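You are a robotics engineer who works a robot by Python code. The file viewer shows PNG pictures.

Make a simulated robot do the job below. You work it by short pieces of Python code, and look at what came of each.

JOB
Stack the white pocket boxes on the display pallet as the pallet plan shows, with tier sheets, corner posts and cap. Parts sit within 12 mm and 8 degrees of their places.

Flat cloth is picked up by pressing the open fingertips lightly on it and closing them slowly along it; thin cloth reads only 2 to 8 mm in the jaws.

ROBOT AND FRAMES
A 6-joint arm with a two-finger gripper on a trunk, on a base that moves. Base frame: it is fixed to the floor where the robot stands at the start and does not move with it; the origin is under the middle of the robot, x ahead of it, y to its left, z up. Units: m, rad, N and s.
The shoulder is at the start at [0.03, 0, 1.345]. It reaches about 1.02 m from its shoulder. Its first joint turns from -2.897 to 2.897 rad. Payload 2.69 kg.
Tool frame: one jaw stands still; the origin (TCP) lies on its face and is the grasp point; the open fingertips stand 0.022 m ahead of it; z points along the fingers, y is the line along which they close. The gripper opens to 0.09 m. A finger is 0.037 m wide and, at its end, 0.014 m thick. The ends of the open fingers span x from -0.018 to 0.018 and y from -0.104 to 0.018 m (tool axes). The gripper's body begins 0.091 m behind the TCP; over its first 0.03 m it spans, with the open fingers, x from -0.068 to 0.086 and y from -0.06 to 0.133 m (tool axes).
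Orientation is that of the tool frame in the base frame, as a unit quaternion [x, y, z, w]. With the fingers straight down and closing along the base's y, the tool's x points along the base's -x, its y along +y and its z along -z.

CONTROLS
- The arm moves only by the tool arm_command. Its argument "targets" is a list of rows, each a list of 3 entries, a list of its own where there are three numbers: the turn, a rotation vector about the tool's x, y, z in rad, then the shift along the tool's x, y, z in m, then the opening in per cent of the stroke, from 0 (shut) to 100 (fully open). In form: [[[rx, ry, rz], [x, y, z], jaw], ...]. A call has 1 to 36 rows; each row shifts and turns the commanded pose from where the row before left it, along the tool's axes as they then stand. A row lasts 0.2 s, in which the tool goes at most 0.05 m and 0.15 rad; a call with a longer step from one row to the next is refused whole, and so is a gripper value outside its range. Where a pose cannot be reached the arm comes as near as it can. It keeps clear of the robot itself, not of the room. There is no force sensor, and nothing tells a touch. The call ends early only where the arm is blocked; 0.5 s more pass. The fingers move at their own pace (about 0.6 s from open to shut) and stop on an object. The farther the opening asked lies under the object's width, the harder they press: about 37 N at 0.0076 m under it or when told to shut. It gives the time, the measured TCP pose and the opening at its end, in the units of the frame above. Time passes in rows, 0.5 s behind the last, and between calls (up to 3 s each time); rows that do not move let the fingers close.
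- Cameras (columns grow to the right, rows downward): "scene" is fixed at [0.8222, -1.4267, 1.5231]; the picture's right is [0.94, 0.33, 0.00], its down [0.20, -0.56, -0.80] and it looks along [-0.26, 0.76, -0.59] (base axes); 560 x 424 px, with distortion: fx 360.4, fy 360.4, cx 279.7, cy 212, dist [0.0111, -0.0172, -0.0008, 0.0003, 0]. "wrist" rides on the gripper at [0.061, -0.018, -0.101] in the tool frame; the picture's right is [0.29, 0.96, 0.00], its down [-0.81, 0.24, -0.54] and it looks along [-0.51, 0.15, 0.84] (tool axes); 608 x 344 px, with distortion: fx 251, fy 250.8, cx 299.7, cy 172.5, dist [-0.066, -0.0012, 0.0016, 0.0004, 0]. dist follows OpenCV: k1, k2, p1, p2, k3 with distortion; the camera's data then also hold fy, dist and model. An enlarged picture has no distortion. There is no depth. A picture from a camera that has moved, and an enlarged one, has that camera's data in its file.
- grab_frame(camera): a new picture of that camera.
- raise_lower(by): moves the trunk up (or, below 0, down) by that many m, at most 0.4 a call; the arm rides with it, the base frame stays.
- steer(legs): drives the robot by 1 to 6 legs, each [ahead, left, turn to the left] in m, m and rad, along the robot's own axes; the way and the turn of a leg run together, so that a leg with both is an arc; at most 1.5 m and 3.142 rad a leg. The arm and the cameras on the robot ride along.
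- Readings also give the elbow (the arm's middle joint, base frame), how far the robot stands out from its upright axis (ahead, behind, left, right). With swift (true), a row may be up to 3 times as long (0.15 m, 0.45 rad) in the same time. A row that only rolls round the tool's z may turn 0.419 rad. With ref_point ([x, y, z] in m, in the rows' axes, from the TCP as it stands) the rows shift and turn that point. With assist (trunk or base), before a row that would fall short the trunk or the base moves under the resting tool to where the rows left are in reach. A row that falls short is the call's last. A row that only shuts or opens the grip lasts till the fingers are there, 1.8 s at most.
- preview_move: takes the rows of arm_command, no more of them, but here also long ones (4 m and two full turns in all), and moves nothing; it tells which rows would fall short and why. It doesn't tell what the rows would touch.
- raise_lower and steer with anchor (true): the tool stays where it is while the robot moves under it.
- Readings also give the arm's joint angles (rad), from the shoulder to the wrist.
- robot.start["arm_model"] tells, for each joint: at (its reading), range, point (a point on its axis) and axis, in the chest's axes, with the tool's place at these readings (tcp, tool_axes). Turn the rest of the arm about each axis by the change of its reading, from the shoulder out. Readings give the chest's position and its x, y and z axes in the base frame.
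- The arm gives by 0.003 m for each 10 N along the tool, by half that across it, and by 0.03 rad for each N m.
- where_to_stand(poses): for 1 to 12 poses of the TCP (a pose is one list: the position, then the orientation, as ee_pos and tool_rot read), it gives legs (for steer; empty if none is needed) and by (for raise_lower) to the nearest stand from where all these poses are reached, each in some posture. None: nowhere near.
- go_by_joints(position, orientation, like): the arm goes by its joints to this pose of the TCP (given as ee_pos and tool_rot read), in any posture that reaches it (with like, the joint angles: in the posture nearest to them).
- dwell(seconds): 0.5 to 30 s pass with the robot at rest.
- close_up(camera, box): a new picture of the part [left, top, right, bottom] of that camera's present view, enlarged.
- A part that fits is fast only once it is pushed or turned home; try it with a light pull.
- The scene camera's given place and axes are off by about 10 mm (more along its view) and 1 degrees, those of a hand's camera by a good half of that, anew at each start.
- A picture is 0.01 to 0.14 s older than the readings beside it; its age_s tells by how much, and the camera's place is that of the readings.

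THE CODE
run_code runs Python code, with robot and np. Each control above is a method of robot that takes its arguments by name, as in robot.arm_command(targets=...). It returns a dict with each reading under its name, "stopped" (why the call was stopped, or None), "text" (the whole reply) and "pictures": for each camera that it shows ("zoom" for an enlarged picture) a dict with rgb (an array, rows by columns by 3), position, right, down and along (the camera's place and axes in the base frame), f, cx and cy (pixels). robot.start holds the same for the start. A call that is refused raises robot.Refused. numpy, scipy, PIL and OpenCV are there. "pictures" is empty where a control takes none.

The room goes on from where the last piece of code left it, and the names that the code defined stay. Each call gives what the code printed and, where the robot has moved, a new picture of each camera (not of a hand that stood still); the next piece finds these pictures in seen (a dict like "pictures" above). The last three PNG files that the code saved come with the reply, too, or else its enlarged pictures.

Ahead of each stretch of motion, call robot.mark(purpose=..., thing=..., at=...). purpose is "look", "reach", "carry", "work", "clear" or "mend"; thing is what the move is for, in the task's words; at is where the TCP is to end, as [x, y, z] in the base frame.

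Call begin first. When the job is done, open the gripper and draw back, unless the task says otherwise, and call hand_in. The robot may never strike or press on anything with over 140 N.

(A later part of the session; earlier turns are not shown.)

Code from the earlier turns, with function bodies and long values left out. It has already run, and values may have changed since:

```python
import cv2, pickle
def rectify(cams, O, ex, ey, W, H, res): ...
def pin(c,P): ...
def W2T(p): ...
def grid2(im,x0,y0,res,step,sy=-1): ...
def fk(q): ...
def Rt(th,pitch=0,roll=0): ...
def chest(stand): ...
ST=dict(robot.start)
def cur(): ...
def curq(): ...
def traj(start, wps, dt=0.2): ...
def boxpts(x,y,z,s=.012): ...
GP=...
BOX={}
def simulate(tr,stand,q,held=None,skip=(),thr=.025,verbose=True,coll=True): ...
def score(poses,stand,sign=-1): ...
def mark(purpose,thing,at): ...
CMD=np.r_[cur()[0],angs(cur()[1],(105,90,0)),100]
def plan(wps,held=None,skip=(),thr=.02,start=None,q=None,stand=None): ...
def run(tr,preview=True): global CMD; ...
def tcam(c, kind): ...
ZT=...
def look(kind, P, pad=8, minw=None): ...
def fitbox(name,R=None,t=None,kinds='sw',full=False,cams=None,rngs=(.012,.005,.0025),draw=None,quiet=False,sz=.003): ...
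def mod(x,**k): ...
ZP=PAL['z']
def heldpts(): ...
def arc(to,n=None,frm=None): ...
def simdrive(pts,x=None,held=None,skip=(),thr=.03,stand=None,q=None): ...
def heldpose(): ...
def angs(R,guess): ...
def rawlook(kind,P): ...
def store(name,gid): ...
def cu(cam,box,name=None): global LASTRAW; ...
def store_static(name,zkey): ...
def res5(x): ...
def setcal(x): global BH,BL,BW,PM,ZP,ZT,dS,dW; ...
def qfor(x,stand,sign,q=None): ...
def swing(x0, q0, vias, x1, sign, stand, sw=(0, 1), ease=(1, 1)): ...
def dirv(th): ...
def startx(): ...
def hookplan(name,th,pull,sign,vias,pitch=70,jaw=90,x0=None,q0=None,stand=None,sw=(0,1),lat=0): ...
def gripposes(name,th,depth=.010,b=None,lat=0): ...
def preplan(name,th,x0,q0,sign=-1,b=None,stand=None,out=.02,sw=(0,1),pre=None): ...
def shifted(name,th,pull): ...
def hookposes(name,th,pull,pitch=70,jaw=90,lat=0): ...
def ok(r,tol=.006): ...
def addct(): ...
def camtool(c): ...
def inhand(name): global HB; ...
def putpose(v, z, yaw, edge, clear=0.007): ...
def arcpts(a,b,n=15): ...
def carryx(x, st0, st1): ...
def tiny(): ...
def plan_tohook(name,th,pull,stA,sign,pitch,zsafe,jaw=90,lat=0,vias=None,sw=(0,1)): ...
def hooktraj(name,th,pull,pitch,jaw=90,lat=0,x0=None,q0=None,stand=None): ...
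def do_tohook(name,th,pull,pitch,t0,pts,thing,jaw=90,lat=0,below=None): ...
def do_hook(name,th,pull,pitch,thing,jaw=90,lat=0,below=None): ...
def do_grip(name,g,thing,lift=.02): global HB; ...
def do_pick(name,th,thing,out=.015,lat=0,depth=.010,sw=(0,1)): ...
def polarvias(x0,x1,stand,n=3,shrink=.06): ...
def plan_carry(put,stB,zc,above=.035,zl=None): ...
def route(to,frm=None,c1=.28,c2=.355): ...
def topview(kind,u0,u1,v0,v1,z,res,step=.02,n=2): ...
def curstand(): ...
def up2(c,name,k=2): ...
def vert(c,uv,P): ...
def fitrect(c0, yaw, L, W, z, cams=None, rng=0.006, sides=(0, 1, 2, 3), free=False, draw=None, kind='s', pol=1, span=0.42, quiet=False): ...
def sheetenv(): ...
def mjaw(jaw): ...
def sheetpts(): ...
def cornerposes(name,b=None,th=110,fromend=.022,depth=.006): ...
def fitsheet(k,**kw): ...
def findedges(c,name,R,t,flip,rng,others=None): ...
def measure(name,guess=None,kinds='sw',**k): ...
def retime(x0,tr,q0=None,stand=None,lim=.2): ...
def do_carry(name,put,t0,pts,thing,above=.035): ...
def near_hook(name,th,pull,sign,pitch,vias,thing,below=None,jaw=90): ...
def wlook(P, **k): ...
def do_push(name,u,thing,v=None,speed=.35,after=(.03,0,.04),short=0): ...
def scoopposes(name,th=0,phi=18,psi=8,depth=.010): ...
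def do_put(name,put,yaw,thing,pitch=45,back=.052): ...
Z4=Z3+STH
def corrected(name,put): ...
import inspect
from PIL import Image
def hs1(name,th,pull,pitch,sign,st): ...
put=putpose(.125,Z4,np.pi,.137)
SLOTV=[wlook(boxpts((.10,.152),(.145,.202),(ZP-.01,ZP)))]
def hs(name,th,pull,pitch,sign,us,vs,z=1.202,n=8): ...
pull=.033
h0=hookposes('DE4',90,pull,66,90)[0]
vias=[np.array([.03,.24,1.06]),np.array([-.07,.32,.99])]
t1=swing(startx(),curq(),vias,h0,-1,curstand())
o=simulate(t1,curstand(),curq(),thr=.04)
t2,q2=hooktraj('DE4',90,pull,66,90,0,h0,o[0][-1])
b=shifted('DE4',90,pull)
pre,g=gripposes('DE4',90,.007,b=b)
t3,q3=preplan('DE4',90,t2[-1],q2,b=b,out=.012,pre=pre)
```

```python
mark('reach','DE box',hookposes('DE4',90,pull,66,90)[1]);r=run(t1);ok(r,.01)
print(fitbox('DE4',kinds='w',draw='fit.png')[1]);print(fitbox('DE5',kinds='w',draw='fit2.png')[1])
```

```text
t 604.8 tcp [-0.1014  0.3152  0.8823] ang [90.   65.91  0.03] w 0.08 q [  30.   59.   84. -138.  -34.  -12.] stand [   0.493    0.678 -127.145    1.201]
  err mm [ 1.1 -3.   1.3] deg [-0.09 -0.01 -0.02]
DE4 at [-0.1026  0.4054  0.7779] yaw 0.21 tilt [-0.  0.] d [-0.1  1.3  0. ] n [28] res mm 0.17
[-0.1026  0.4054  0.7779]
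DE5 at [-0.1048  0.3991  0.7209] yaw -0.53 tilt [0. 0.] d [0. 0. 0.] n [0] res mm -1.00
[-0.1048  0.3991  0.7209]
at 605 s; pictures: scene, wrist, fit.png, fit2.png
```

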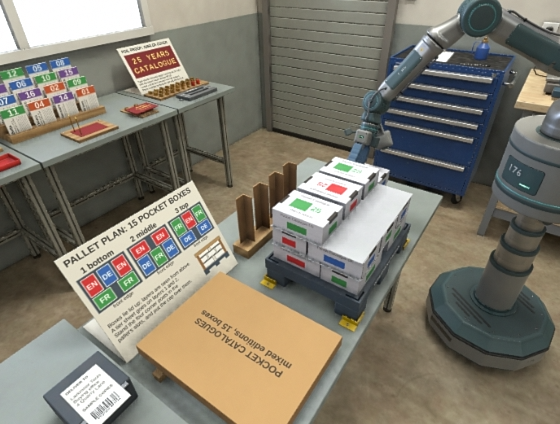

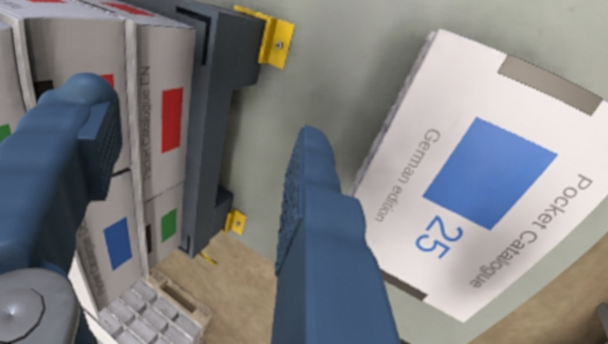

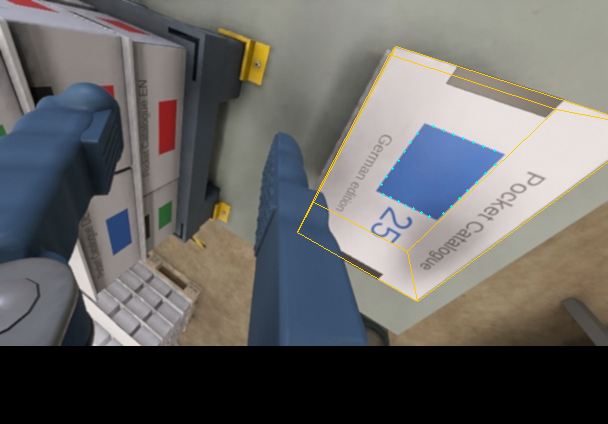

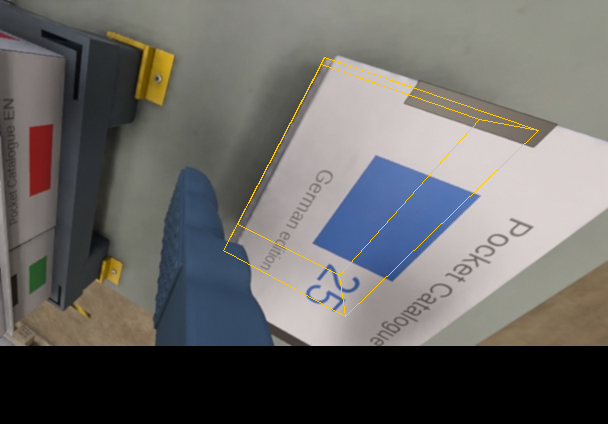

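```python
SLOTV.append(wlook(boxpts((-.152,-.10),(.145,.202),(ZP-.01,ZP))))
t2,q2=hooktraj('DE4',90,pull,66,90);mark('work','DE box: slide it to an overhang',t2[-1]);r=run(t2);ok(r)
measure('DE4',shifted('DE4',90,pull),kinds='w',draw='fit.png');print(fitbox('DE5',kinds='w',draw='fit2.png')[1])
```

```text
9 rows err 0.0000 q_end [  34.   59.   86. -137.  -34.  -17.] margins [130.  54.  61.  26.  81. 151.] min|j6| 33 maxstep 0.05
t 606.9 tcp [-0.103   0.3567  0.8764] ang [89.97 66.02 -0.01] w 0.08 q [  34.   58.   87. -136.  -34.  -18.] stand [   0.493    0.678 -127.145    1.201]
  err mm [-0.5  0.5  0.4] deg [ 0.02  0.   -0.03]
DE4 at [-0.1024  0.4398  0.7779] yaw -0.31 tilt [-0.  0.] d [0.1 2.7 0. ] n [28] res mm 0.07
DE5 at [-0.1048  0.4     0.7209] yaw -0.68 tilt [ 0. -0.] d [-0.   0.8  0. ] n [6] res mm 0.04
[-0.1048  0.4     0.7209]
at 607 s; pictures: scene, wrist, fit.png, fit2.png
```

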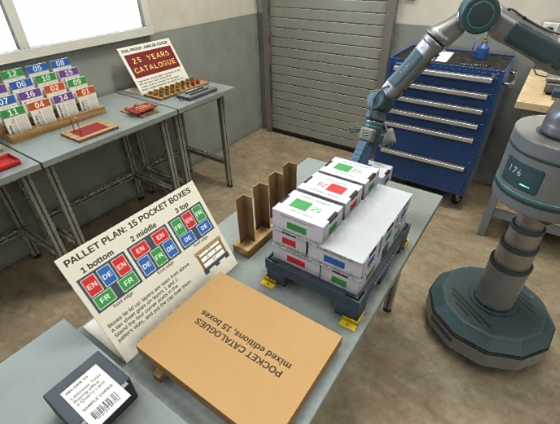

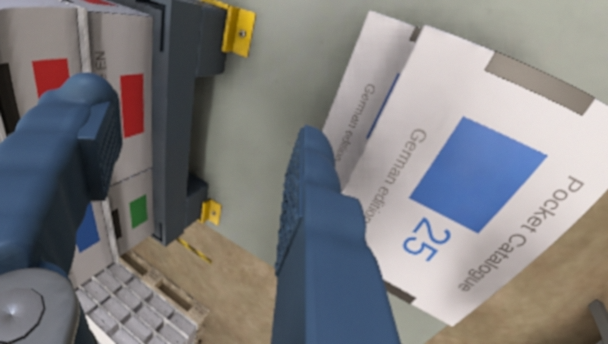

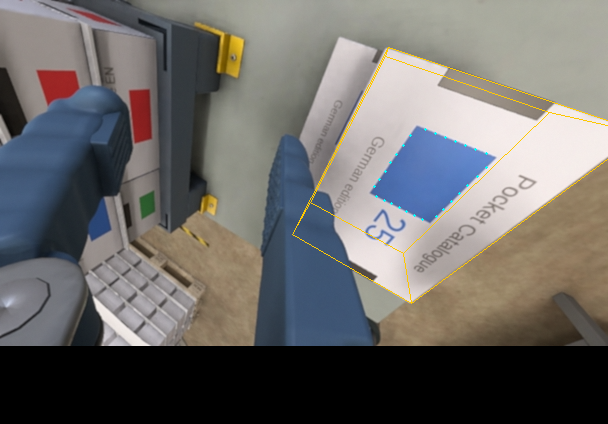

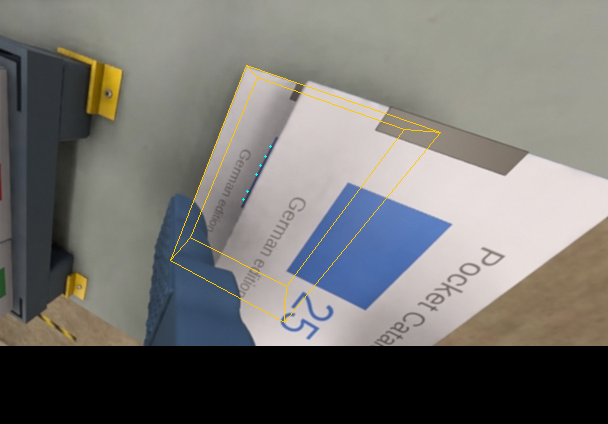

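```python
do_pick('DE4',90,'DE box',out=.012,depth=.007)
put=putpose(-.103,Z4,-np.pi/2,.1376);print(put)
```

```text
11 rows err 0.0000 q_end [  65.  101.   54. -100.  -95.  -64.] margins [ 98.  17.  52.  29.  20. 108.] min|j6| 36 maxstep 0.15
   near: fixed-DE4 22mm@10, fixed-table 29mm@10
t 610.1 tcp [-0.1046  0.5413  0.7695] ang [89.94 -0.16  0.02] w 0.0892 q [  65.  101.   53. -101.  -96.  -64.] stand [   0.494    0.68  -127.145    1.202]
  err mm [-2.8  3.2 -1.4] deg [-0.16 -0.02  0.25]
13 rows err 0.0000 q_end [ 60.  95.  62. -96. -93. -67.] margins [100.  17.  50.  64.  20. 105.] min|j6| 93 maxstep 0.05
   near: block-table 9mm@3, fixed-DE5 12mm@3
t 613.9 tcp [-0.1024  0.4881  0.7909] ang [89.86 -0.54 -0.34] w 0.0577 q [ 60.  95.  62. -96. -93. -68.] stand [   0.49     0.678 -127.145    1.201]
  err mm [-0.3  0.1 -7.3] deg [-0.53  0.34  0.17]
Traceback (most recent call last):
  File "code142", line 1, in <module>
    do_pick('DE4',90,'DE box',out=.012,depth=.007)
    ~~~~~~~^^^^^^^^^^^^^^^^^^^^^^^^^^^^^^^^^^^^^^^
  File "code51", line 11, in do_pick
    mark('reach',thing,g);r=run(t3);ok(r);do_grip(name,g,thing)
                                          ~~~~~~~^^^^^^^^^^^^^^
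  File "code51", line 6, in do_grip
    mark('reach',thing,g);r=run(tr);ok(r)
                                    ~~^^^
  File "code45", line 7, in ok
    assert not r['stopped'] and np.linalg.norm(cur()[0]-CMD[:3])<tol,'off track'
           ^^^^^^^^^^^^^^^^^^^^^^^^^^^^^^^^^^^^^^^^^^^^^^^^^^^^^^^^^
AssertionError: off track
at 614 s; pictures: scene, wrist
```

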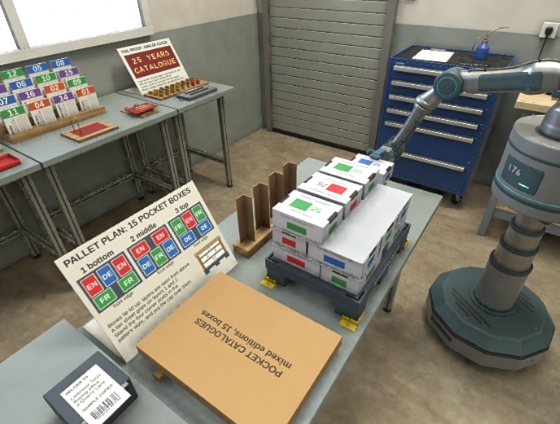

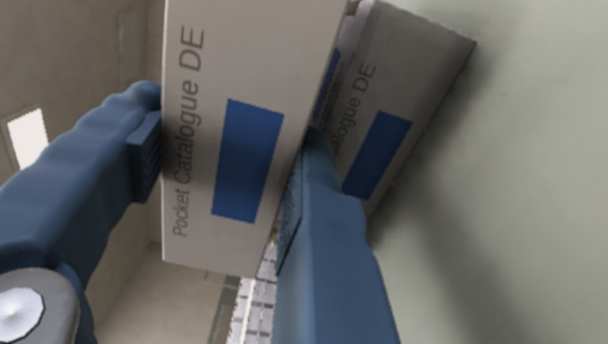

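```python
print(ST['joint angles'],ST['chest position'],ST['chest axes'],ST['ee_pos'])
c=np.array(ST['chest position']);A=np.array(ST['chest axes']).T;print('fk',W2T(c+A@fk(curq())[0]), 'lvl',chest(curstand())[0]+chest(curstand())[1]@fk(curq())[0])
print(np.degrees(qfor(CMD,curstand(),-1)).round(2),np.degrees(curq()).round(2))
bk=BOX.pop('DE4');inhand('DE4');print(heldpose())
print(fitbox('DE5',kinds='w',draw='fit2.png')[1])
print(fitbox('DE4',*heldpose(),kinds='s',draw='fit.png',full=True)[1])
```

```text
[1.042, 1.665, 0.0, 1.084, -1.681, -1.625, -1.192] [1.3494, -0.0173, 1.2012] [[-0.7902, -0.6128, -0.0037], [0.6128, -0.7902, 0.0048], [-0.0058, 0.0016, 1.0]] [0.7281, -0.049, 0.7909]
fk [-0.099   0.4873  0.7934] lvl [-0.1009  0.4855  0.797 ]
[ 59.96  94.88  62.82 -96.29 -92.59 -67.69] [ 59.7   95.4   62.11 -96.31 -93.11 -68.3 ]
in hand [0.0001 0.0003 0.0459] yaw -89.76 n 28
(array([[ 1.    , -0.0017,  0.0059],
       [ 0.0017,  1.    ,  0.0093],
       [-0.0059, -0.0093,  0.9999]]), array([-0.1026,  0.4422,  0.791 ]))
DE5 at [-0.1082  0.4023  0.7209] yaw -2.09 tilt [-0. -0.] d [-3.4  3.1 -0. ] n [11] res mm 0.03
[-0.1082  0.4023  0.7209]
DE4 at [-0.1011  0.4415  0.7927] yaw -0.18 tilt [-0.28 -0.73] d [ 1.4 -0.7  1.6] n [55] res mm 0.05
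[-0.1011  0.4415  0.7927]
at 614 s; pictures: fit2.png, fit.png
```

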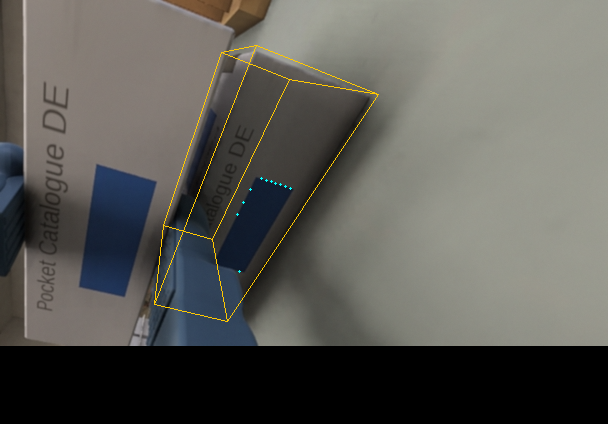

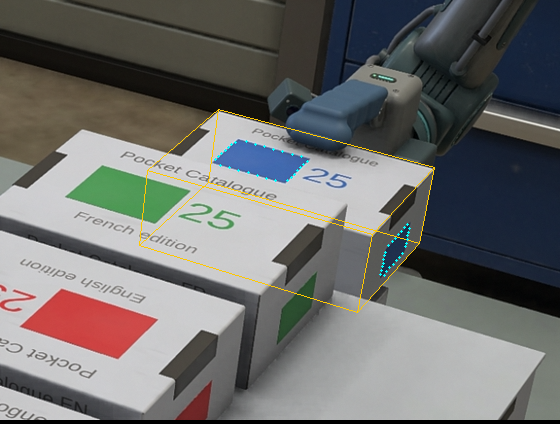

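```python
put=putpose(-.103,Z4,-np.pi/2,.1376);print(put)
def plan_carry2(put,stB,zc,w0,above=.035):
    st0=curstand();stB=(*stB[:3],st0[3]);xa=mod(put,z=zc);xb=carryx(xa,stB,st0);x0=startx();xb[3]=x0[3]+(xb[3]-x0[3]+270)%360-270
    w=w0+[(xb,1,.3)]
    t0=traj(x0,w);q0=simulate(t0,st0,curq(),held=heldpts(),thr=.03)[0][-1]
    pts=route(stB[:3]);print(np.round(pts,2),'hand before drive',xb[:4].round(2));simdrive(pts,x=xb,q=q0,held=heldpts())
    t1=traj(xa,[(mod(put,dz=above),1,.3)]);simulate(t1,stB,q0,held=heldpts());return t0,pts
x0=startx()
t0,pts=plan_carry2(put,(.53,.44,-140),1.08,[(mod(x0,dv=.012,dz=.02,pi=0,ro=0),.6,.25),(mod(x0,dv=.012,z=.93,pi=0,ro=0),1,.6),(np.r_[0.0,.32,1.06,50,0,0,45],1,.6)])
print(t0.round(2))
```

```text
[ 0.1667 -0.1033  0.9252 -0.2392  0.      0.     45.    ]
18 rows err 0.0000 q_end [ -39.   54.  103.   80.  -86. -113.] margins [103.  23.  10.  66.  20.  59.] min|j6| 84 maxstep 0.29
   near: block-table 14mm@0, fixed-DE5 19mm@0, held-DE5 22mm@0
[[   0.53    0.44 -140.  ]] hand before drive [ 0.26  0.07  1.08 12.62]
drive: top 0.32 frame 0.40 bench 0.76 {} end tcp [ 0.1667 -0.1033  1.08  ]
5 rows err 0.0000 q_end [ -39.   69.   95.   79.  -87. -106.] margins [125.  49.  45.  84.  28.  60.] min|j6| 86 maxstep 0.09
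   near: fixed-sheet2 23mm@4
[[-0.1   0.49  0.8  89.86 -0.28 -0.18 45.  ]
 [-0.1   0.5   0.83 89.86 -0.01 -0.   45.  ]
 [-0.1   0.5   0.88 89.6   0.    0.   45.  ]
 [-0.1   0.49  0.92 87.21  0.    0.   45.  ]
 [-0.08  0.47  0.95 82.33  0.    0.   45.  ]
 [-0.06  0.43  0.98 75.16 -0.    0.   45.  ]
 [-0.05  0.4   1.   67.52  0.    0.   45.  ]
 [-0.03  0.36  1.03 59.91 -0.    0.   45.  ]
 [-0.    0.33  1.05 52.94  0.    0.   45.  ]
 [ 0.03  0.3   1.06 46.87 -0.   -0.   45.  ]
 [ 0.06  0.26  1.06 41.7   0.    0.   45.  ]
 [ 0.09  0.23  1.07 36.83 -0.   -0.   45.  ]
 [ 0.12  0.2   1.07 31.96 -0.    0.   45.  ]
 [ 0.16  0.17  1.07 27.1   0.   -0.   45.  ]
 [ 0.19  0.13  1.07 22.23  0.    0.   45.  ]
 [ 0.22  0.1   1.08 17.37  0.    0.   45.  ]
 [ 0.25  0.08  1.08 13.8   0.    0.   45.  ]
 [ 0.26  0.07  1.08 12.62  0.    0.   45.  ]]
at 614 s; pictures: none, as the robot has not moved
```

```python
do_carry('DE4',put,t0,pts,'DE box')
```

```text
STOPPED stopped in row 3: the arm was blocked; the commanded pose is now the measured one
time: 614.9
ee_pos: [0.739, -0.0397, 0.8025]
tool_rot: [-0.079, -0.681, 0.721, 0.098]
width: 0.0577
joint angles: [1.065, 1.665, 0.0, 1.089, -1.689, -1.682, -1.21]
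elbow: [0.9639, 0.1196, 1.1282]
joints allow a turn about the tool's z of: [4.189, -1.745]
trunk travel left (down, up): [-0.27, 0.27]
robot x, y, heading: [1.3544, -0.0218, -2.479]
stands out: [0.527, 0.27, 0.27, 0.571]
chest position: [1.3517, -0.0168, 1.2031]
chest axes: [[-0.7899, -0.6133, -0.0023], [0.6132, -0.7899, 0.0037], [-0.0041, 0.0015, 1.0]]
stopped in row 3: the arm was blocked; the commanded pose is now the measured one
t 614.9 tcp [-0.0942  0.4999  0.8025] ang [90.53 -3.41 -1.12] w 0.0577 q [ 61.  95.  62. -97. -96. -69.] stand [   0.492    0.68  -127.145    1.203]
  err mm [-350.8  432.  -277.5] deg [-2.13  3.24 77.86]
Traceback (most recent call last):
  File "code145", line 1, in <module>
    do_carry('DE4',put,t0,pts,'DE box')
    ~~~~~~~~^^^^^^^^^^^^^^^^^^^^^^^^^^^
  File "code84", line 4, in do_carry
    if t0 is not None:r=run(retime(startx(),t0));ok(r,.015)
                                                 ~~^^^^^^^^
  File "code45", line 7, in ok
    assert not r['stopped'] and np.linalg.norm(cur()[0]-CMD[:3])<tol,'off track'
           ^^^^^^^^^^^^^^^^^^^^^^^^^^^^^^^^^^^^^^^^^^^^^^^^^^^^^^^^^
AssertionError: off track
at 615 s; pictures: scene, wrist
```

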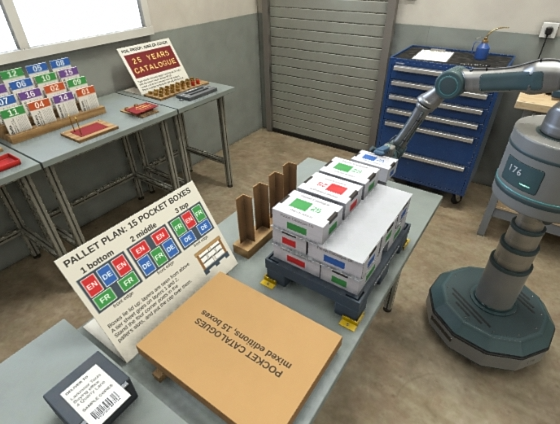

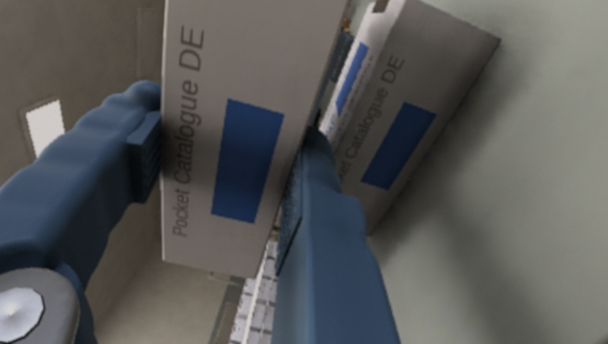

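```python
import os,glob
fs=sorted(glob.glob('*'),key=os.path.getmtime);print(os.getcwd(),len(fs),fs[-70:])
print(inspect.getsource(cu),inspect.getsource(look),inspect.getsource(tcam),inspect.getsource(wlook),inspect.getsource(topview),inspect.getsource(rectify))
z=cu('scene',[340,40,560,240],'a.png')
```

```text
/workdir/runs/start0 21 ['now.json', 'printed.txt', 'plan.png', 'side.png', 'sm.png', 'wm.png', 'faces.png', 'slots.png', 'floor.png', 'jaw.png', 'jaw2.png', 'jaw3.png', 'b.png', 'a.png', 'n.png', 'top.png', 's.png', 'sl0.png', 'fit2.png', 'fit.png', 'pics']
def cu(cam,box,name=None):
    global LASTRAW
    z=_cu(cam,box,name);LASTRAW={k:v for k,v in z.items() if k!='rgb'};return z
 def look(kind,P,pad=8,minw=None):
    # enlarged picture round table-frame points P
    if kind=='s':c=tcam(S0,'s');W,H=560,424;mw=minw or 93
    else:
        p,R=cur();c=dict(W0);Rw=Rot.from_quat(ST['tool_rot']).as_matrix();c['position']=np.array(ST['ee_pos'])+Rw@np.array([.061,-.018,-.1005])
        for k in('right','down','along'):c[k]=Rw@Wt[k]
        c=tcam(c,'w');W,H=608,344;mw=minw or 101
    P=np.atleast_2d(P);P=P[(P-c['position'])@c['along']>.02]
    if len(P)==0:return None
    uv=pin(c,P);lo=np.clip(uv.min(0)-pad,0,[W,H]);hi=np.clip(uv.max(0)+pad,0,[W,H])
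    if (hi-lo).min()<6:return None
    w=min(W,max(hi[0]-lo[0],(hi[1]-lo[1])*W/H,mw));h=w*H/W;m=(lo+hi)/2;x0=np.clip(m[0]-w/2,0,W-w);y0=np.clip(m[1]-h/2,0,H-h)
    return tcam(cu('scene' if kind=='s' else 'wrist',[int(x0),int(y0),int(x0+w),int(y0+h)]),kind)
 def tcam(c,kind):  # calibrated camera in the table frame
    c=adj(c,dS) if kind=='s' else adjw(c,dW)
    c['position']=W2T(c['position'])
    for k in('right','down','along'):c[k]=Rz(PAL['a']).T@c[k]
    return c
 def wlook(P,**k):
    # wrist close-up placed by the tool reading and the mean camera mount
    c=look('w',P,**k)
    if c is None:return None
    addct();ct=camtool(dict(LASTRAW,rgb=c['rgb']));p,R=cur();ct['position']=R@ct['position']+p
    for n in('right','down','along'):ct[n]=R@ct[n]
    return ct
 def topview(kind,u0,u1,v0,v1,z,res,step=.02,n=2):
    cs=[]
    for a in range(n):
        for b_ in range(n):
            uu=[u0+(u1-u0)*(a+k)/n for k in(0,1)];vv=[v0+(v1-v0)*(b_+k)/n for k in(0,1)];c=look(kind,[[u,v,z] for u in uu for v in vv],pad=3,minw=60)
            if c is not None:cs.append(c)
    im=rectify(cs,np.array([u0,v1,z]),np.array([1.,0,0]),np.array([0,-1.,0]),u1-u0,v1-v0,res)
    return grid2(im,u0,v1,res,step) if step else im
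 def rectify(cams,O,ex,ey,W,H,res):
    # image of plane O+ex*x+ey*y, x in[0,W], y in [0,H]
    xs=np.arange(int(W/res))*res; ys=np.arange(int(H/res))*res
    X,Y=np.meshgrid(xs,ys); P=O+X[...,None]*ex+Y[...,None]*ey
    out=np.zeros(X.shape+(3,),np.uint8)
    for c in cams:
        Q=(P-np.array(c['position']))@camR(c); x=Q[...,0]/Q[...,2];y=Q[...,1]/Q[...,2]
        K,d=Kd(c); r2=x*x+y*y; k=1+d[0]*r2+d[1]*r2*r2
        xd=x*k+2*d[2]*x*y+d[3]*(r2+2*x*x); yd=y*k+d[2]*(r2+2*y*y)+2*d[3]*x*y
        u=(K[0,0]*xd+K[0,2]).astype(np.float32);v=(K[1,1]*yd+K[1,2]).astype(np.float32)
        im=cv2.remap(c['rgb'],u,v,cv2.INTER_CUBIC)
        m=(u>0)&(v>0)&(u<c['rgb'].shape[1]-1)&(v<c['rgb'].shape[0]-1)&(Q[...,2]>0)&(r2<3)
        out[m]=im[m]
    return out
at 615 s; pictures: a.png
```

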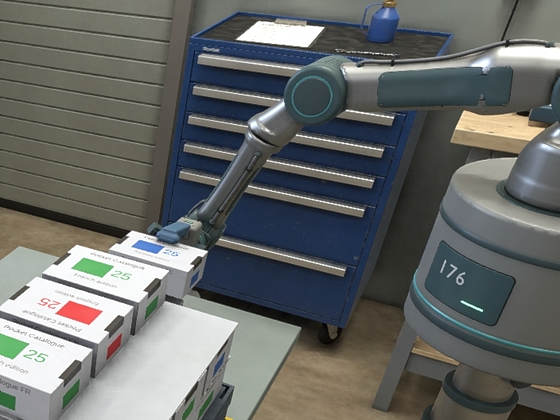

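```python
fs=sorted(glob.glob('pics/*'),key=os.path.getmtime);print(len(fs),[os.path.basename(f) for f in fs[-110:]])
im=Image.open(fs[-1]);print(im.info)
print(open('now.json').read()[:600])
```

```text
1232 ['372_zoom.png', '309_wrist.png', '160_zoom.json', '407_scene.png', '635_scene.png', '220_wrist.png', '597_zoom.png', '407_wrist.png', '594_zoom.png', '338_scene.png', '028_zoom.png', '322_wrist.json', '614_zoom.json', '686_scene.png', '137_wrist.json', '017_zoom.png', '205_zoom.png', '684_zoom.json', '536_wrist.png', '009_zoom.json', '186_zoom.json', '079_zoom.json', '072_wrist.json', '091_zoom.json', '053_zoom.json', '540_zoom.png', '490_scene.png', '034_zoom.png', '002_zoom.png', '663_wrist.png', '423_zoom.json', '028_zoom.json', '322_scene.png', '390_scene.json', '266_zoom.json', '125_scene.json', '162_zoom.png', '327_zoom.json', '324_zoom.png', '279_zoom.png', '455_wrist.json', '406_zoom.png', '181_wrist.png', '327_zoom.png', '454_zoom.png', '288_wrist.png', '496_zoom.png', '054_zoom.png', '085_zoom.png', '643_zoom.json', '319_zoom.json', '476_zoom.json', '674_zoom.json', '561_wrist.png', '298_zoom.png', '161_zoom.json', '202_zoom.png', '215_scene.json', '499_zoom.png', '114_zoom.json', '019_zoom.png', '140_scene.json', '352_zoom.png', '213_zoom.png', '560_zoom.png', '144_zoom.png', '181_scene.json', '026_zoom.png', '387_zoom.png', '484_wrist.json', '315_wrist.png', '146_zoom.png', '005_zoom.json', '264_zoom.json', '015_zoom.png', '600_zoom.png', '601_zoom.png', '320_zoom.json', '644_zoom.png', '240_zoom.json', '646_wrist.png', '231_zoom.png', '001_scene.json', '305_zoom.png', '628_zoom.json', '523_zoom.json', '586_zoom.png', '394_zoom.png', '275_zoom.json', '490_scene.json', '068_zoom.json', '241_wrist.json', '267_wrist.json', '541_zoom.json', '293_wrist.png',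 '377_zoom.json', '372_zoom.json', '519_scene.json', '463_zoom.png', '432_zoom.png', '086_zoom.png', '294_zoom.png', '331_zoom.png', '582_wrist.json', '640_zoom.png', '031_zoom.png', '627_wrist.png', '445_scene.png', '564_zoom.json', '123_zoom.png']
{}
{"scene": "pics/686_scene", "wrist": "pics/686_wrist"}
at 615 s; pictures: none, as the robot has not moved
```

```python
import json
fs=sorted(f for f in glob.glob('pics/*.png'));print([os.path.basename(f)[:-4] for f in fs[-85:]])
print(open('pics/686_wrist.json').read());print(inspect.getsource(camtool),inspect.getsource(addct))
```

```text
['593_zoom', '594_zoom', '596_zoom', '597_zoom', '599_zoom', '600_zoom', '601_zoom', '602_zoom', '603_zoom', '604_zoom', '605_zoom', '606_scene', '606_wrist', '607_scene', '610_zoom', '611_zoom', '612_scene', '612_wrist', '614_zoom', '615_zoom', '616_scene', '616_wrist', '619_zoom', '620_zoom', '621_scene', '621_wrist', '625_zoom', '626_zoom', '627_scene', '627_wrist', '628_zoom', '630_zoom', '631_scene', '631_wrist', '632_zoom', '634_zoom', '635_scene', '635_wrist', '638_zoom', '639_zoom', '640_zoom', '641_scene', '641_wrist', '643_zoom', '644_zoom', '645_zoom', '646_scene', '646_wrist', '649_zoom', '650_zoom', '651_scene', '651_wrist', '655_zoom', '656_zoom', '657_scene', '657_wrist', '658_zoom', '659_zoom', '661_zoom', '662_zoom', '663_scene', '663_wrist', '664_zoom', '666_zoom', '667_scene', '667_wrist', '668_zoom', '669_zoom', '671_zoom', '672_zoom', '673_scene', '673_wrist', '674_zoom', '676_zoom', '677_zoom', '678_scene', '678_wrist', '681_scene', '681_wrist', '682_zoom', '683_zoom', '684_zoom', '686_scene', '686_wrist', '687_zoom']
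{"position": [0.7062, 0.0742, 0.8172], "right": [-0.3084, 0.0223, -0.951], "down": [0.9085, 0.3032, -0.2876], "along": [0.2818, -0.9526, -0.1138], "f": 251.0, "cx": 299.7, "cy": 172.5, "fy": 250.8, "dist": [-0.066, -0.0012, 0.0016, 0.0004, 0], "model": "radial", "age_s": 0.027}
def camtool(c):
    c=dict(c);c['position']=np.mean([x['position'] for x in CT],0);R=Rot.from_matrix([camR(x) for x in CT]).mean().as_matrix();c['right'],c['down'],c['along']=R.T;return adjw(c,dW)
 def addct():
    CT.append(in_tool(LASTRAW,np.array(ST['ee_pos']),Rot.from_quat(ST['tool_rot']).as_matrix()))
at 615 s; pictures: none, as the robot has not moved
```

```python
def loadcam(n,kind):
    c=json.load(open('pics/%s.json'%n));c={k:(np.array(v) if isinstance(v,list) else v) for k,v in c.items()};c['rgb']=np.array(Image.open('pics/%s.png'%n).convert('RGB'));return tcam(c,kind)
def toolview(c,p,R,x,res=.0005):
    im=rectify([c],p+R@np.array([x,-.11,.04]),-R[:,2],R[:,1],.30,.29,res);im=np.ascontiguousarray(im)
    for z in np.arange(.04,-.261,-.02):
        X=int((.04-z)/res);cv2.line(im,(X,0),(X,im.shape[0]),(255,255,0),1) if round(z*100)%4==0 else None;cv2.putText(im,'%d'%round(z*100),(X+1,10),0,.35,(255,0,0))
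    for y in np.arange(-.1,.181,.02):
        Y=int((y+.11)/res);cv2.line(im,(0,Y),(im.shape[1],Y),(255,255,0),1) if round(y*100)%4==0 else None;cv2.putText(im,'%d'%round(y*100),(0,Y-1),0,.35,(255,0,0))
    return im
a=toolview(loadcam('650_zoom','s'),np.array([-0.4976,0.4717,0.7401]),Rt(179.55,.36,-.34),0)
b=toolview(loadcam('627_scene','s'),np.array([0.1639,-0.0019,0.9596]),Rt(-.15,-.14,-.21),0)
Image.fromarray(np.hstack([a,b])).save('a.png')
```

```text
at 615 s; pictures: a.png
```

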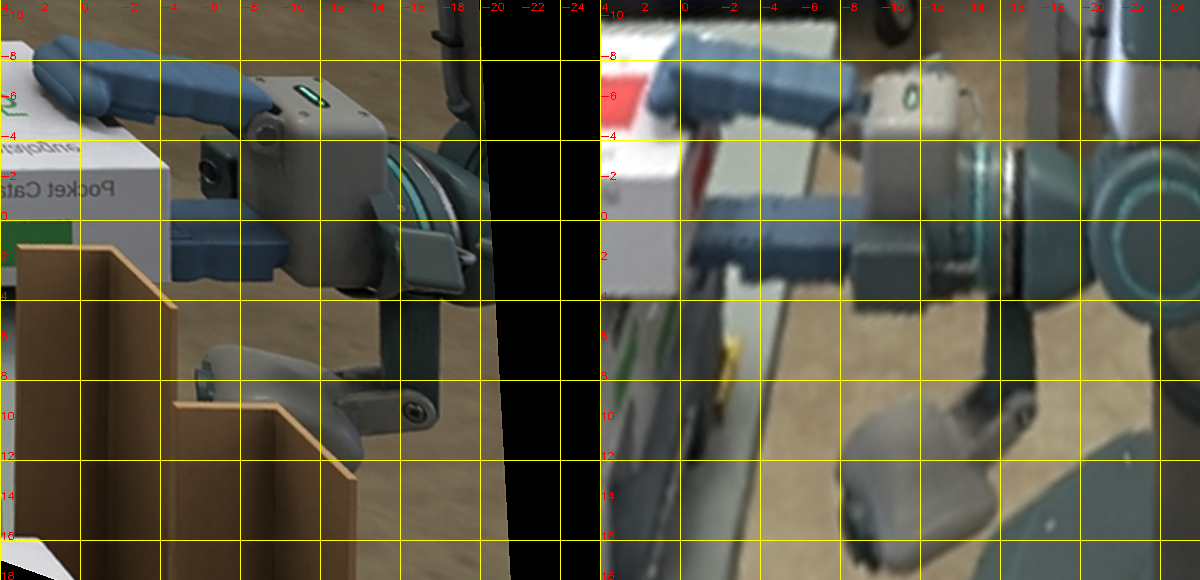

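```python
ims=[]
for n in('641_wrist','616_wrist','678_wrist'):
    c=loadcam(n,'w');print(n,c['position'])
    im=rectify([c],np.array([-.5,.8,ZT]),np.array([1.,0,0]),np.array([0,-1.,0]),.75,.4,.001);ims.append(grid2(im,-.5,.8,.001,.05))
Image.fromarray(np.vstack([np.array(i) for i in ims])).save('a.png')
```

```text
641_wrist [-0.2479  0.4071  1.1955]
616_wrist [-0.3569  0.199   0.916 ]
678_wrist [-0.1666  0.3874  0.973 ]
at 615 s; pictures: a.png
```

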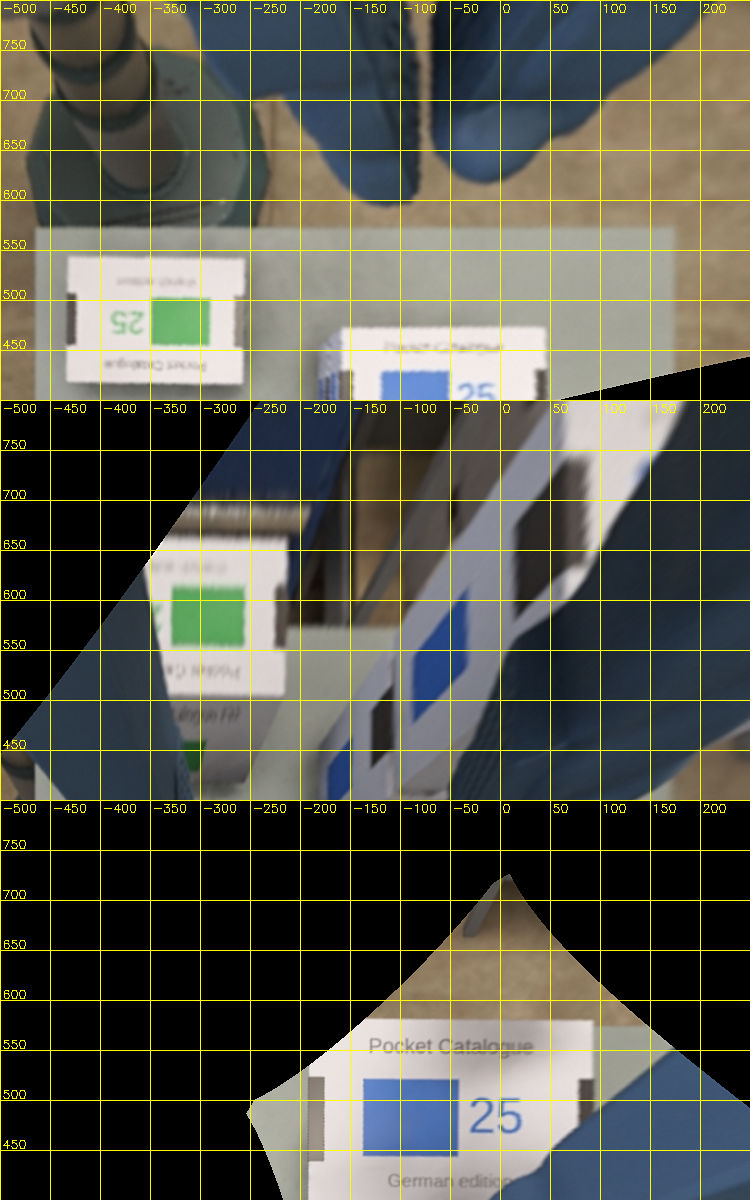

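```python
CMD=np.r_[cur()[0],90.5,-3.4,-1.1,45]
x0=startx();x1=np.array([-.096,.54,.7955,90,0,0,45])
mark('mend','DE box: free the hand from the table end',x1)
tr=plan([(mod(x0,dz=-.007,dv=.008,pi=-1.5,ro=-.5),.15,.2),(x1,.35,.2)],held=heldpts());r=run(tr)
inhand('DE4');print(fitbox('DE4',*heldpose(),kinds='s',draw='fit.png',full=True)[1]);print(ST['chest axes'])
```

```text
6 rows err 0.0000 q_end [  65.   96.   60. -101.  -95.  -67.] margins [ 99.  21.  58.  63.  19. 104.] min|j6| 95 maxstep 0.02
   near: block-table 14mm@0, held-DE5 17mm@5
t 617.2 tcp [-0.0968  0.5377  0.7986] ang [89.53 -1.76 -0.33] w 0.0577 q [  65.   96.   61. -100.  -96.  -68.] stand [   0.492    0.679 -127.145    1.203]
  err mm [-0.8 -2.3  3.1] deg [-1.76  0.34 -0.47]
in hand [-0.      0.0003  0.046 ] yaw -89.67 n 28
DE4 at [-0.0962  0.4894  0.8007] yaw -0.48 tilt [-0.3  -2.07] d [ 1.  -2.4  1. ] n [56] res mm 0.06
[-0.0962  0.4894  0.8007]
[[-0.79, -0.6132, -0.0026], [0.6132, -0.79, 0.0035], [-0.0042, 0.0011, 1.0]]
at 617 s; pictures: scene, wrist, fit.png
```

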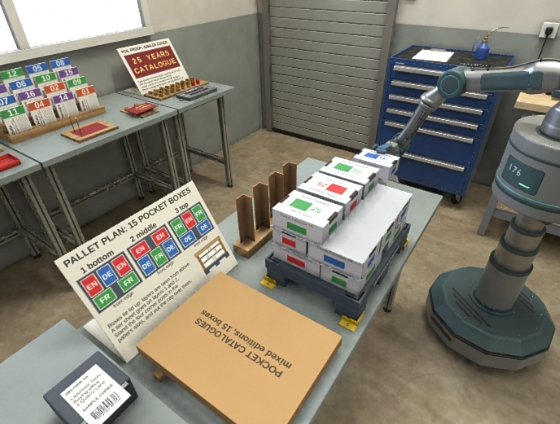

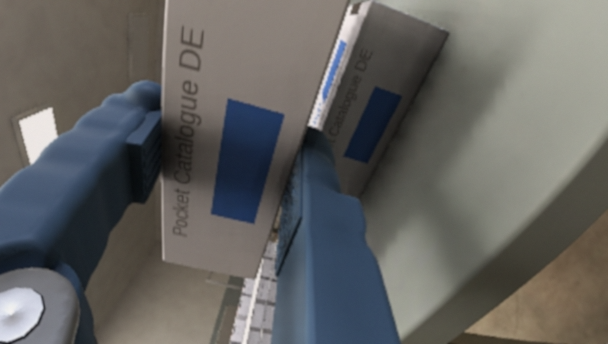

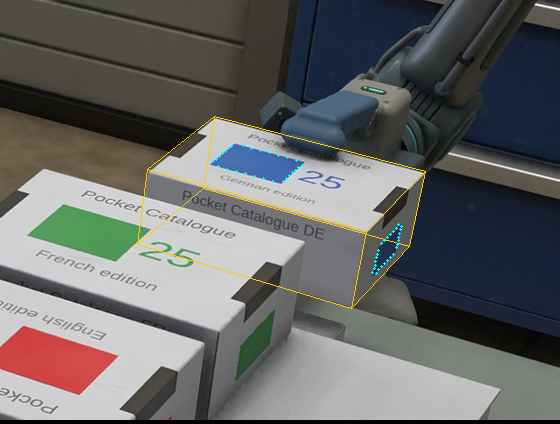

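```python
x1=np.array([-.096,.54,.83,90,0,0,45]);mark('carry','DE box',put)
tr=plan([(x1,.3,.2)],held=heldpts());r=run(tr);print(ST['chest axes'])
c=look('s',np.array([[-.15,.55,.65],[0,.75,.9]]));Image.fromarray(c['rgb']).save('a.png')
```

```text
4 rows err 0.0000 q_end [  65.   91.   67. -101.  -95.  -68.] margins [ 99.  22.  59.  63.  19. 104.] min|j6| 95 maxstep 0.05
t 618.3 tcp [-0.0958  0.5379  0.8286] ang [90.19 -0.09 -0.07] w 0.0577 q [  65.   90.   68. -101.  -95.  -68.] stand [   0.492    0.679 -127.145    1.203]
  err mm [ 0.2 -2.1 -1.4] deg [-0.09  0.07  0.19]
[[-0.7899, -0.6132, -0.0026], [0.6132, -0.7899, 0.0035], [-0.0042, 0.0012, 1.0]]
at 618 s; pictures: scene, wrist, a.png
```

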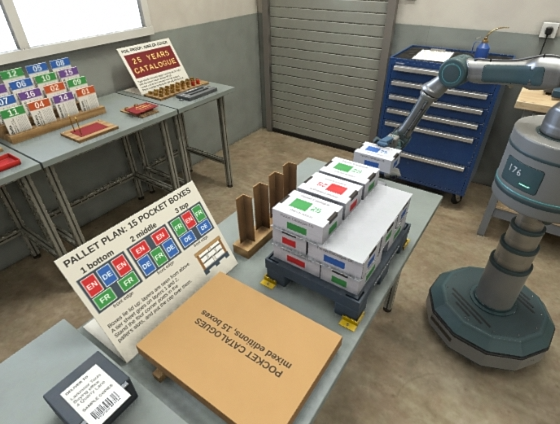

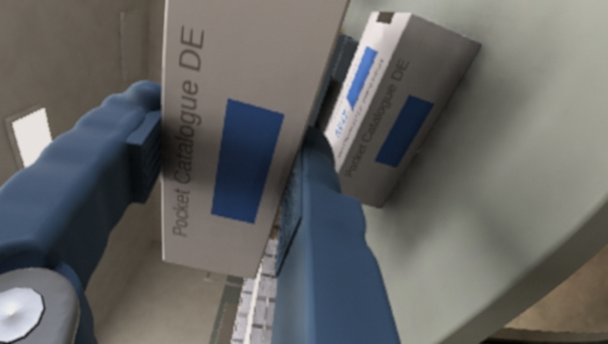

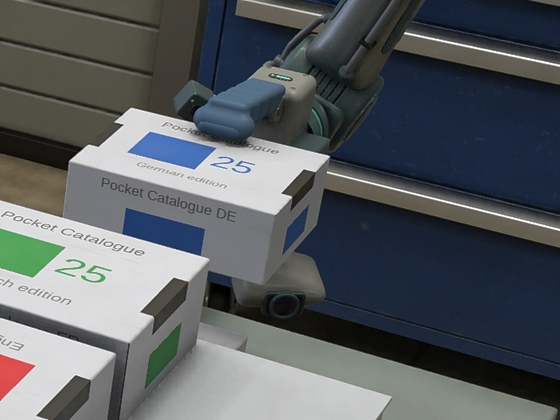

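```python
def camintool(c,p,R):
    d=dict(c);d['position']=R.T@(c['position']-p)
    for k in('right','down','along'):d[k]=R.T@c[k]
    return d
c=look('s',np.array([[-.17,.6,.66],[-.02,.72,.78]]),minw=50);cA=camintool(c,*cur())
cB=camintool(loadcam('650_zoom','s'),np.array([-0.4976,0.4717,0.7401]),Rt(179.55,.36,-.34))
cC=camintool(loadcam('627_scene','s'),np.array([0.1639,-0.0019,0.9596]),Rt(-.15,-.14,-.21))
for cc in(cA,cB,cC):print(cc['position'])
def tv(cc,z,res=.0004):
    im=rectify([cc],np.array([.1,.0,z]),np.array([-1.,0,0]),np.array([0,1.,0]),.2,.2,res);return im
Image.fromarray(c['rgb']).save('a.png')
oB=np.array([0,.081,-.061]);oC=np.array([0,.145,-.084])
for cc,o in((cB,oB),(cC,oC)):
    d=o-cc['position'];print([(o+d*(x/d[0])).round(3) for x in(-.04,-.02,0,.02)])
print(pin(cA,np.array([[0,.11,-.09],[-.04,.11,-.09],[0,.133,-.09],[.04,.11,-.09],[0,.11,-.06]])))
```

```text
[-0.4309 -0.7028  1.3556]
[ 1.2849 -0.7907  0.8431]
[-0.8107 -0.5769 -0.1773]
[array([-0.04 ,  0.108, -0.089]), array([-0.02 ,  0.095, -0.075]), array([ 0.   ,  0.081, -0.061]), array([ 0.02 ,  0.067, -0.047])]
[array([-0.04 ,  0.109, -0.089]), array([-0.02 ,  0.127, -0.086]), array([ 0.   ,  0.145, -0.084]), array([ 0.02 ,  0.163, -0.082])]
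[[256.8171 247.1575]
 [334.8494 269.0285]
 [249.7416 287.3625]
 [180.5452 225.7798]
 [234.0638 272.3589]]
at 618 s; pictures: a.png
```

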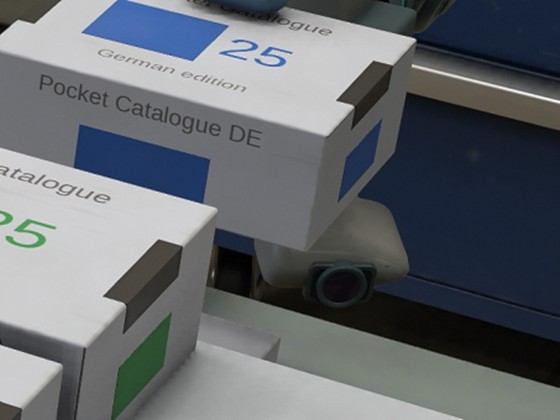

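```python
GP['block']=np.vstack([boxpts((-.078,.005),(.075,.14),(-.16,-.084)),boxpts((-.06,.005),(.04,.115),(-.18,-.14))])
put=putpose(-.103,Z4,-np.pi/2,.1376);print(put)
x0=startx()
t0,pts=plan_carry2(put,(.53,.44,-140),1.08,[(mod(x0,z=.93,pi=0,ro=0),1,.6),(np.r_[0.0,.34,1.06,50,0,0,45],1,.6)])
o=simulate(t0,curstand(),curq(),held=heldpts(),thr=.03,verbose=False);assert not o[4] and o[1]<1e-3
do_carry('DE4',put,t0,pts,'DE box')
```

```text
[ 0.1667 -0.1032  0.9252 -0.329   0.      0.     45.    ]
18 rows err 0.0000 q_end [ -39.   54.  103.   80.  -86. -113.] margins [99. 29.  9. 63. 18. 59.] min|j6| 84 maxstep 0.28
[[   0.53    0.44 -140.  ]] hand before drive [ 0.26  0.07  1.08 12.53]
drive: top 0.32 frame 0.40 bench 0.76 {} end tcp [ 0.1667 -0.1032  1.08  ]
5 rows err 0.0000 q_end [ -39.   69.   95.   79.  -87. -106.] margins [125.  49.  45.  84.  28.  60.] min|j6| 86 maxstep 0.09
   near: fixed-sheet2 23mm@4
t 624.0 tcp [0.2583 0.0695 1.0802] ang [12.66  0.17 -0.06] w 0.0577 q [ -39.   53.  104.   80.  -86. -112.] stand [   0.497    0.675 -127.145    1.202]
  err mm [-0.2  0.9  0.2] deg [ 0.1  -0.15  0.13]
t 626.1 tcp [ 0.1638 -0.0974  1.0803] ang [-0.33  0.15 -0.19] w 0.0577 q [ -39.   53.  104.   80.  -86. -112.] stand [   0.528    0.439 -140.151    1.201]
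5 rows err 0.0000 q_end [ -39.   69.   95.   80.  -87. -106.] margins [125.  49.  43.  84.  28.  61.] min|j6| 86 maxstep 0.09
t 627.4 tcp [ 0.1643 -0.1034  0.9607] ang [-0.28  0.11 -0.02] w 0.0577 q [ -39.   69.   95.   80.  -87. -106.] stand [   0.528    0.439 -140.151    1.201]
  err mm [-2.4 -0.2  0.5] deg [ 0.01 -0.11  0.05]
in hand [0.     0.0003 0.0462] yaw -89.61 n 27
DE4 at [ 0.1188 -0.102   0.9603] yaw -90.70 tilt [-0.01  0.11] d [0.7 1.1 0. ] n [56] res mm 0.13
at 627 s; pictures: scene, wrist, fit.png
```

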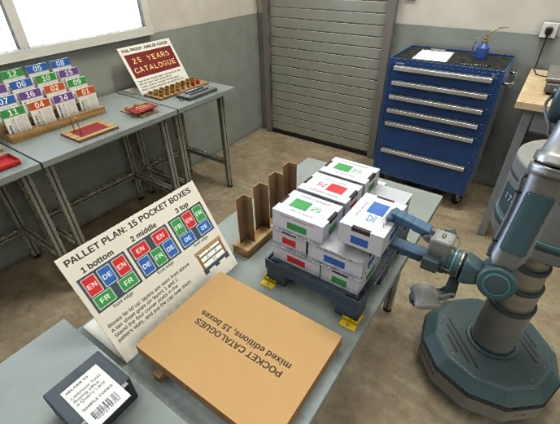

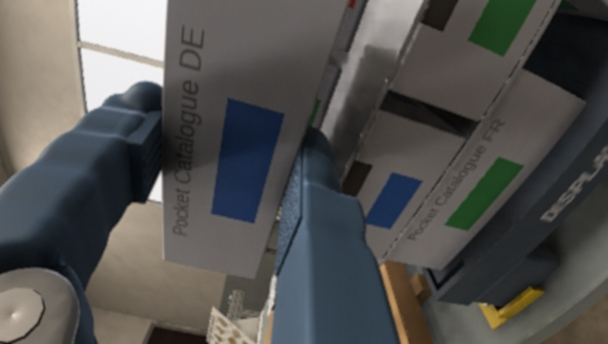

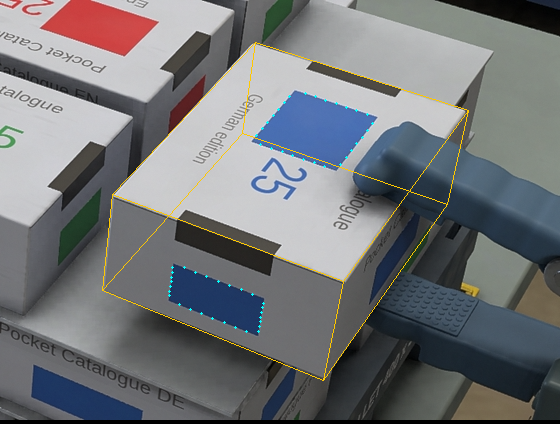

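```python
put=putpose(-.103,Z4,-np.pi/2,.1376);put[3]=.3;put[0]-=.0005
do_put('DE4',corrected('DE4',put),-np.pi/2,'DE box',pitch=0)
```

```text
16 rows err 0.0000 q_end [ -44.   69.   96.   84.  -88. -105.] margins [120.  43.  51.  80.  26.  66.] min|j6| 87 maxstep 0.06
   near: fixed-DE2 6mm@2, fixed-sheet2 7mm@2
t 631.7 tcp [ 0.2142 -0.1055  0.955 ] ang [-0.1  -0.31 -0.13] w 0.081 q [ -44.   69.   95.   84.  -89. -105.] stand [   0.529    0.44  -140.151    1.202]
  err mm [ 1.4 -1.2 -1.9] deg [ 0.13  0.31 -0.1 ]
DE4 at [ 0.1201 -0.1036  0.9249] yaw -90.10 tilt [-0. -0.] d [0.6 0.7 0. ] n [56] res mm 0.13
at 632 s; pictures: scene, wrist, fit.png
```

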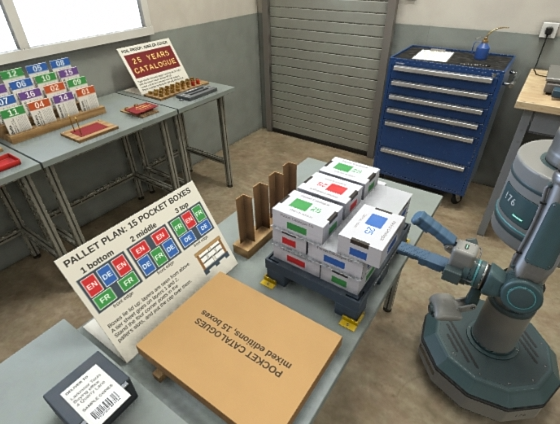

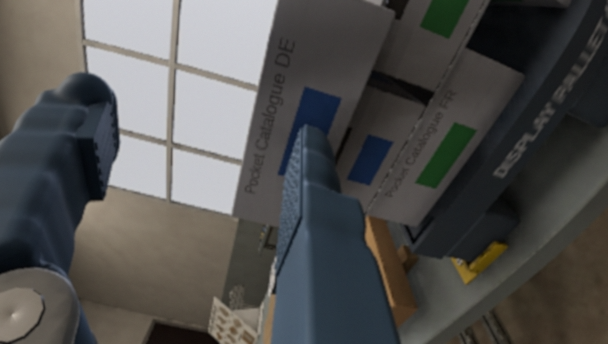

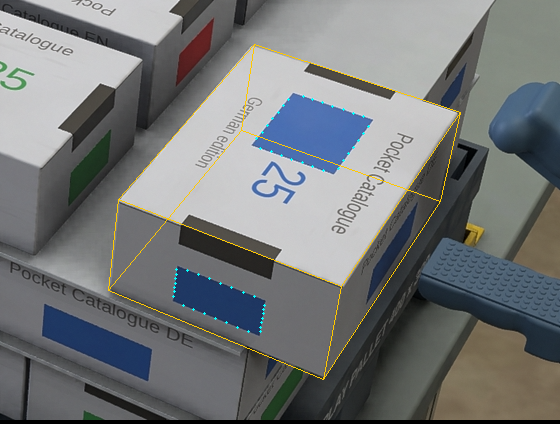

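```python
do_push('DE4',.0798,'DE box',v=-.1033,speed=.25,after=(.035,.01,.04))
```

```text
DE4 at [ 0.1203 -0.105   0.925 ] yaw -89.03 tilt [-0.13  0.02] d [ 0.2 -1.4  0.1] n [18] res mm 0.04
10 rows err 0.0000 q_end [ -41.   64.  101.   82.  -88. -105.] margins [121.  48.  46.  80.  27.  66.] min|j6| 86 maxstep 0.07
t 634.1 tcp [ 0.1909 -0.0938  0.9952] ang [0.19 0.26 0.2 ] w 0.081 q [ -42.   63.  101.   82.  -87. -105.] stand [   0.529    0.44  -140.151    1.202]
  err mm [-0.8  0.6 -1.7] deg [-0.2  -0.26  0.19]
DE4 at [ 0.0807 -0.1032  0.9249] yaw -90.46 tilt [-0. -0.] d [0.9 0.1 0. ] n [84] res mm 0.17
at 634 s; pictures: scene, wrist, fit.png
```

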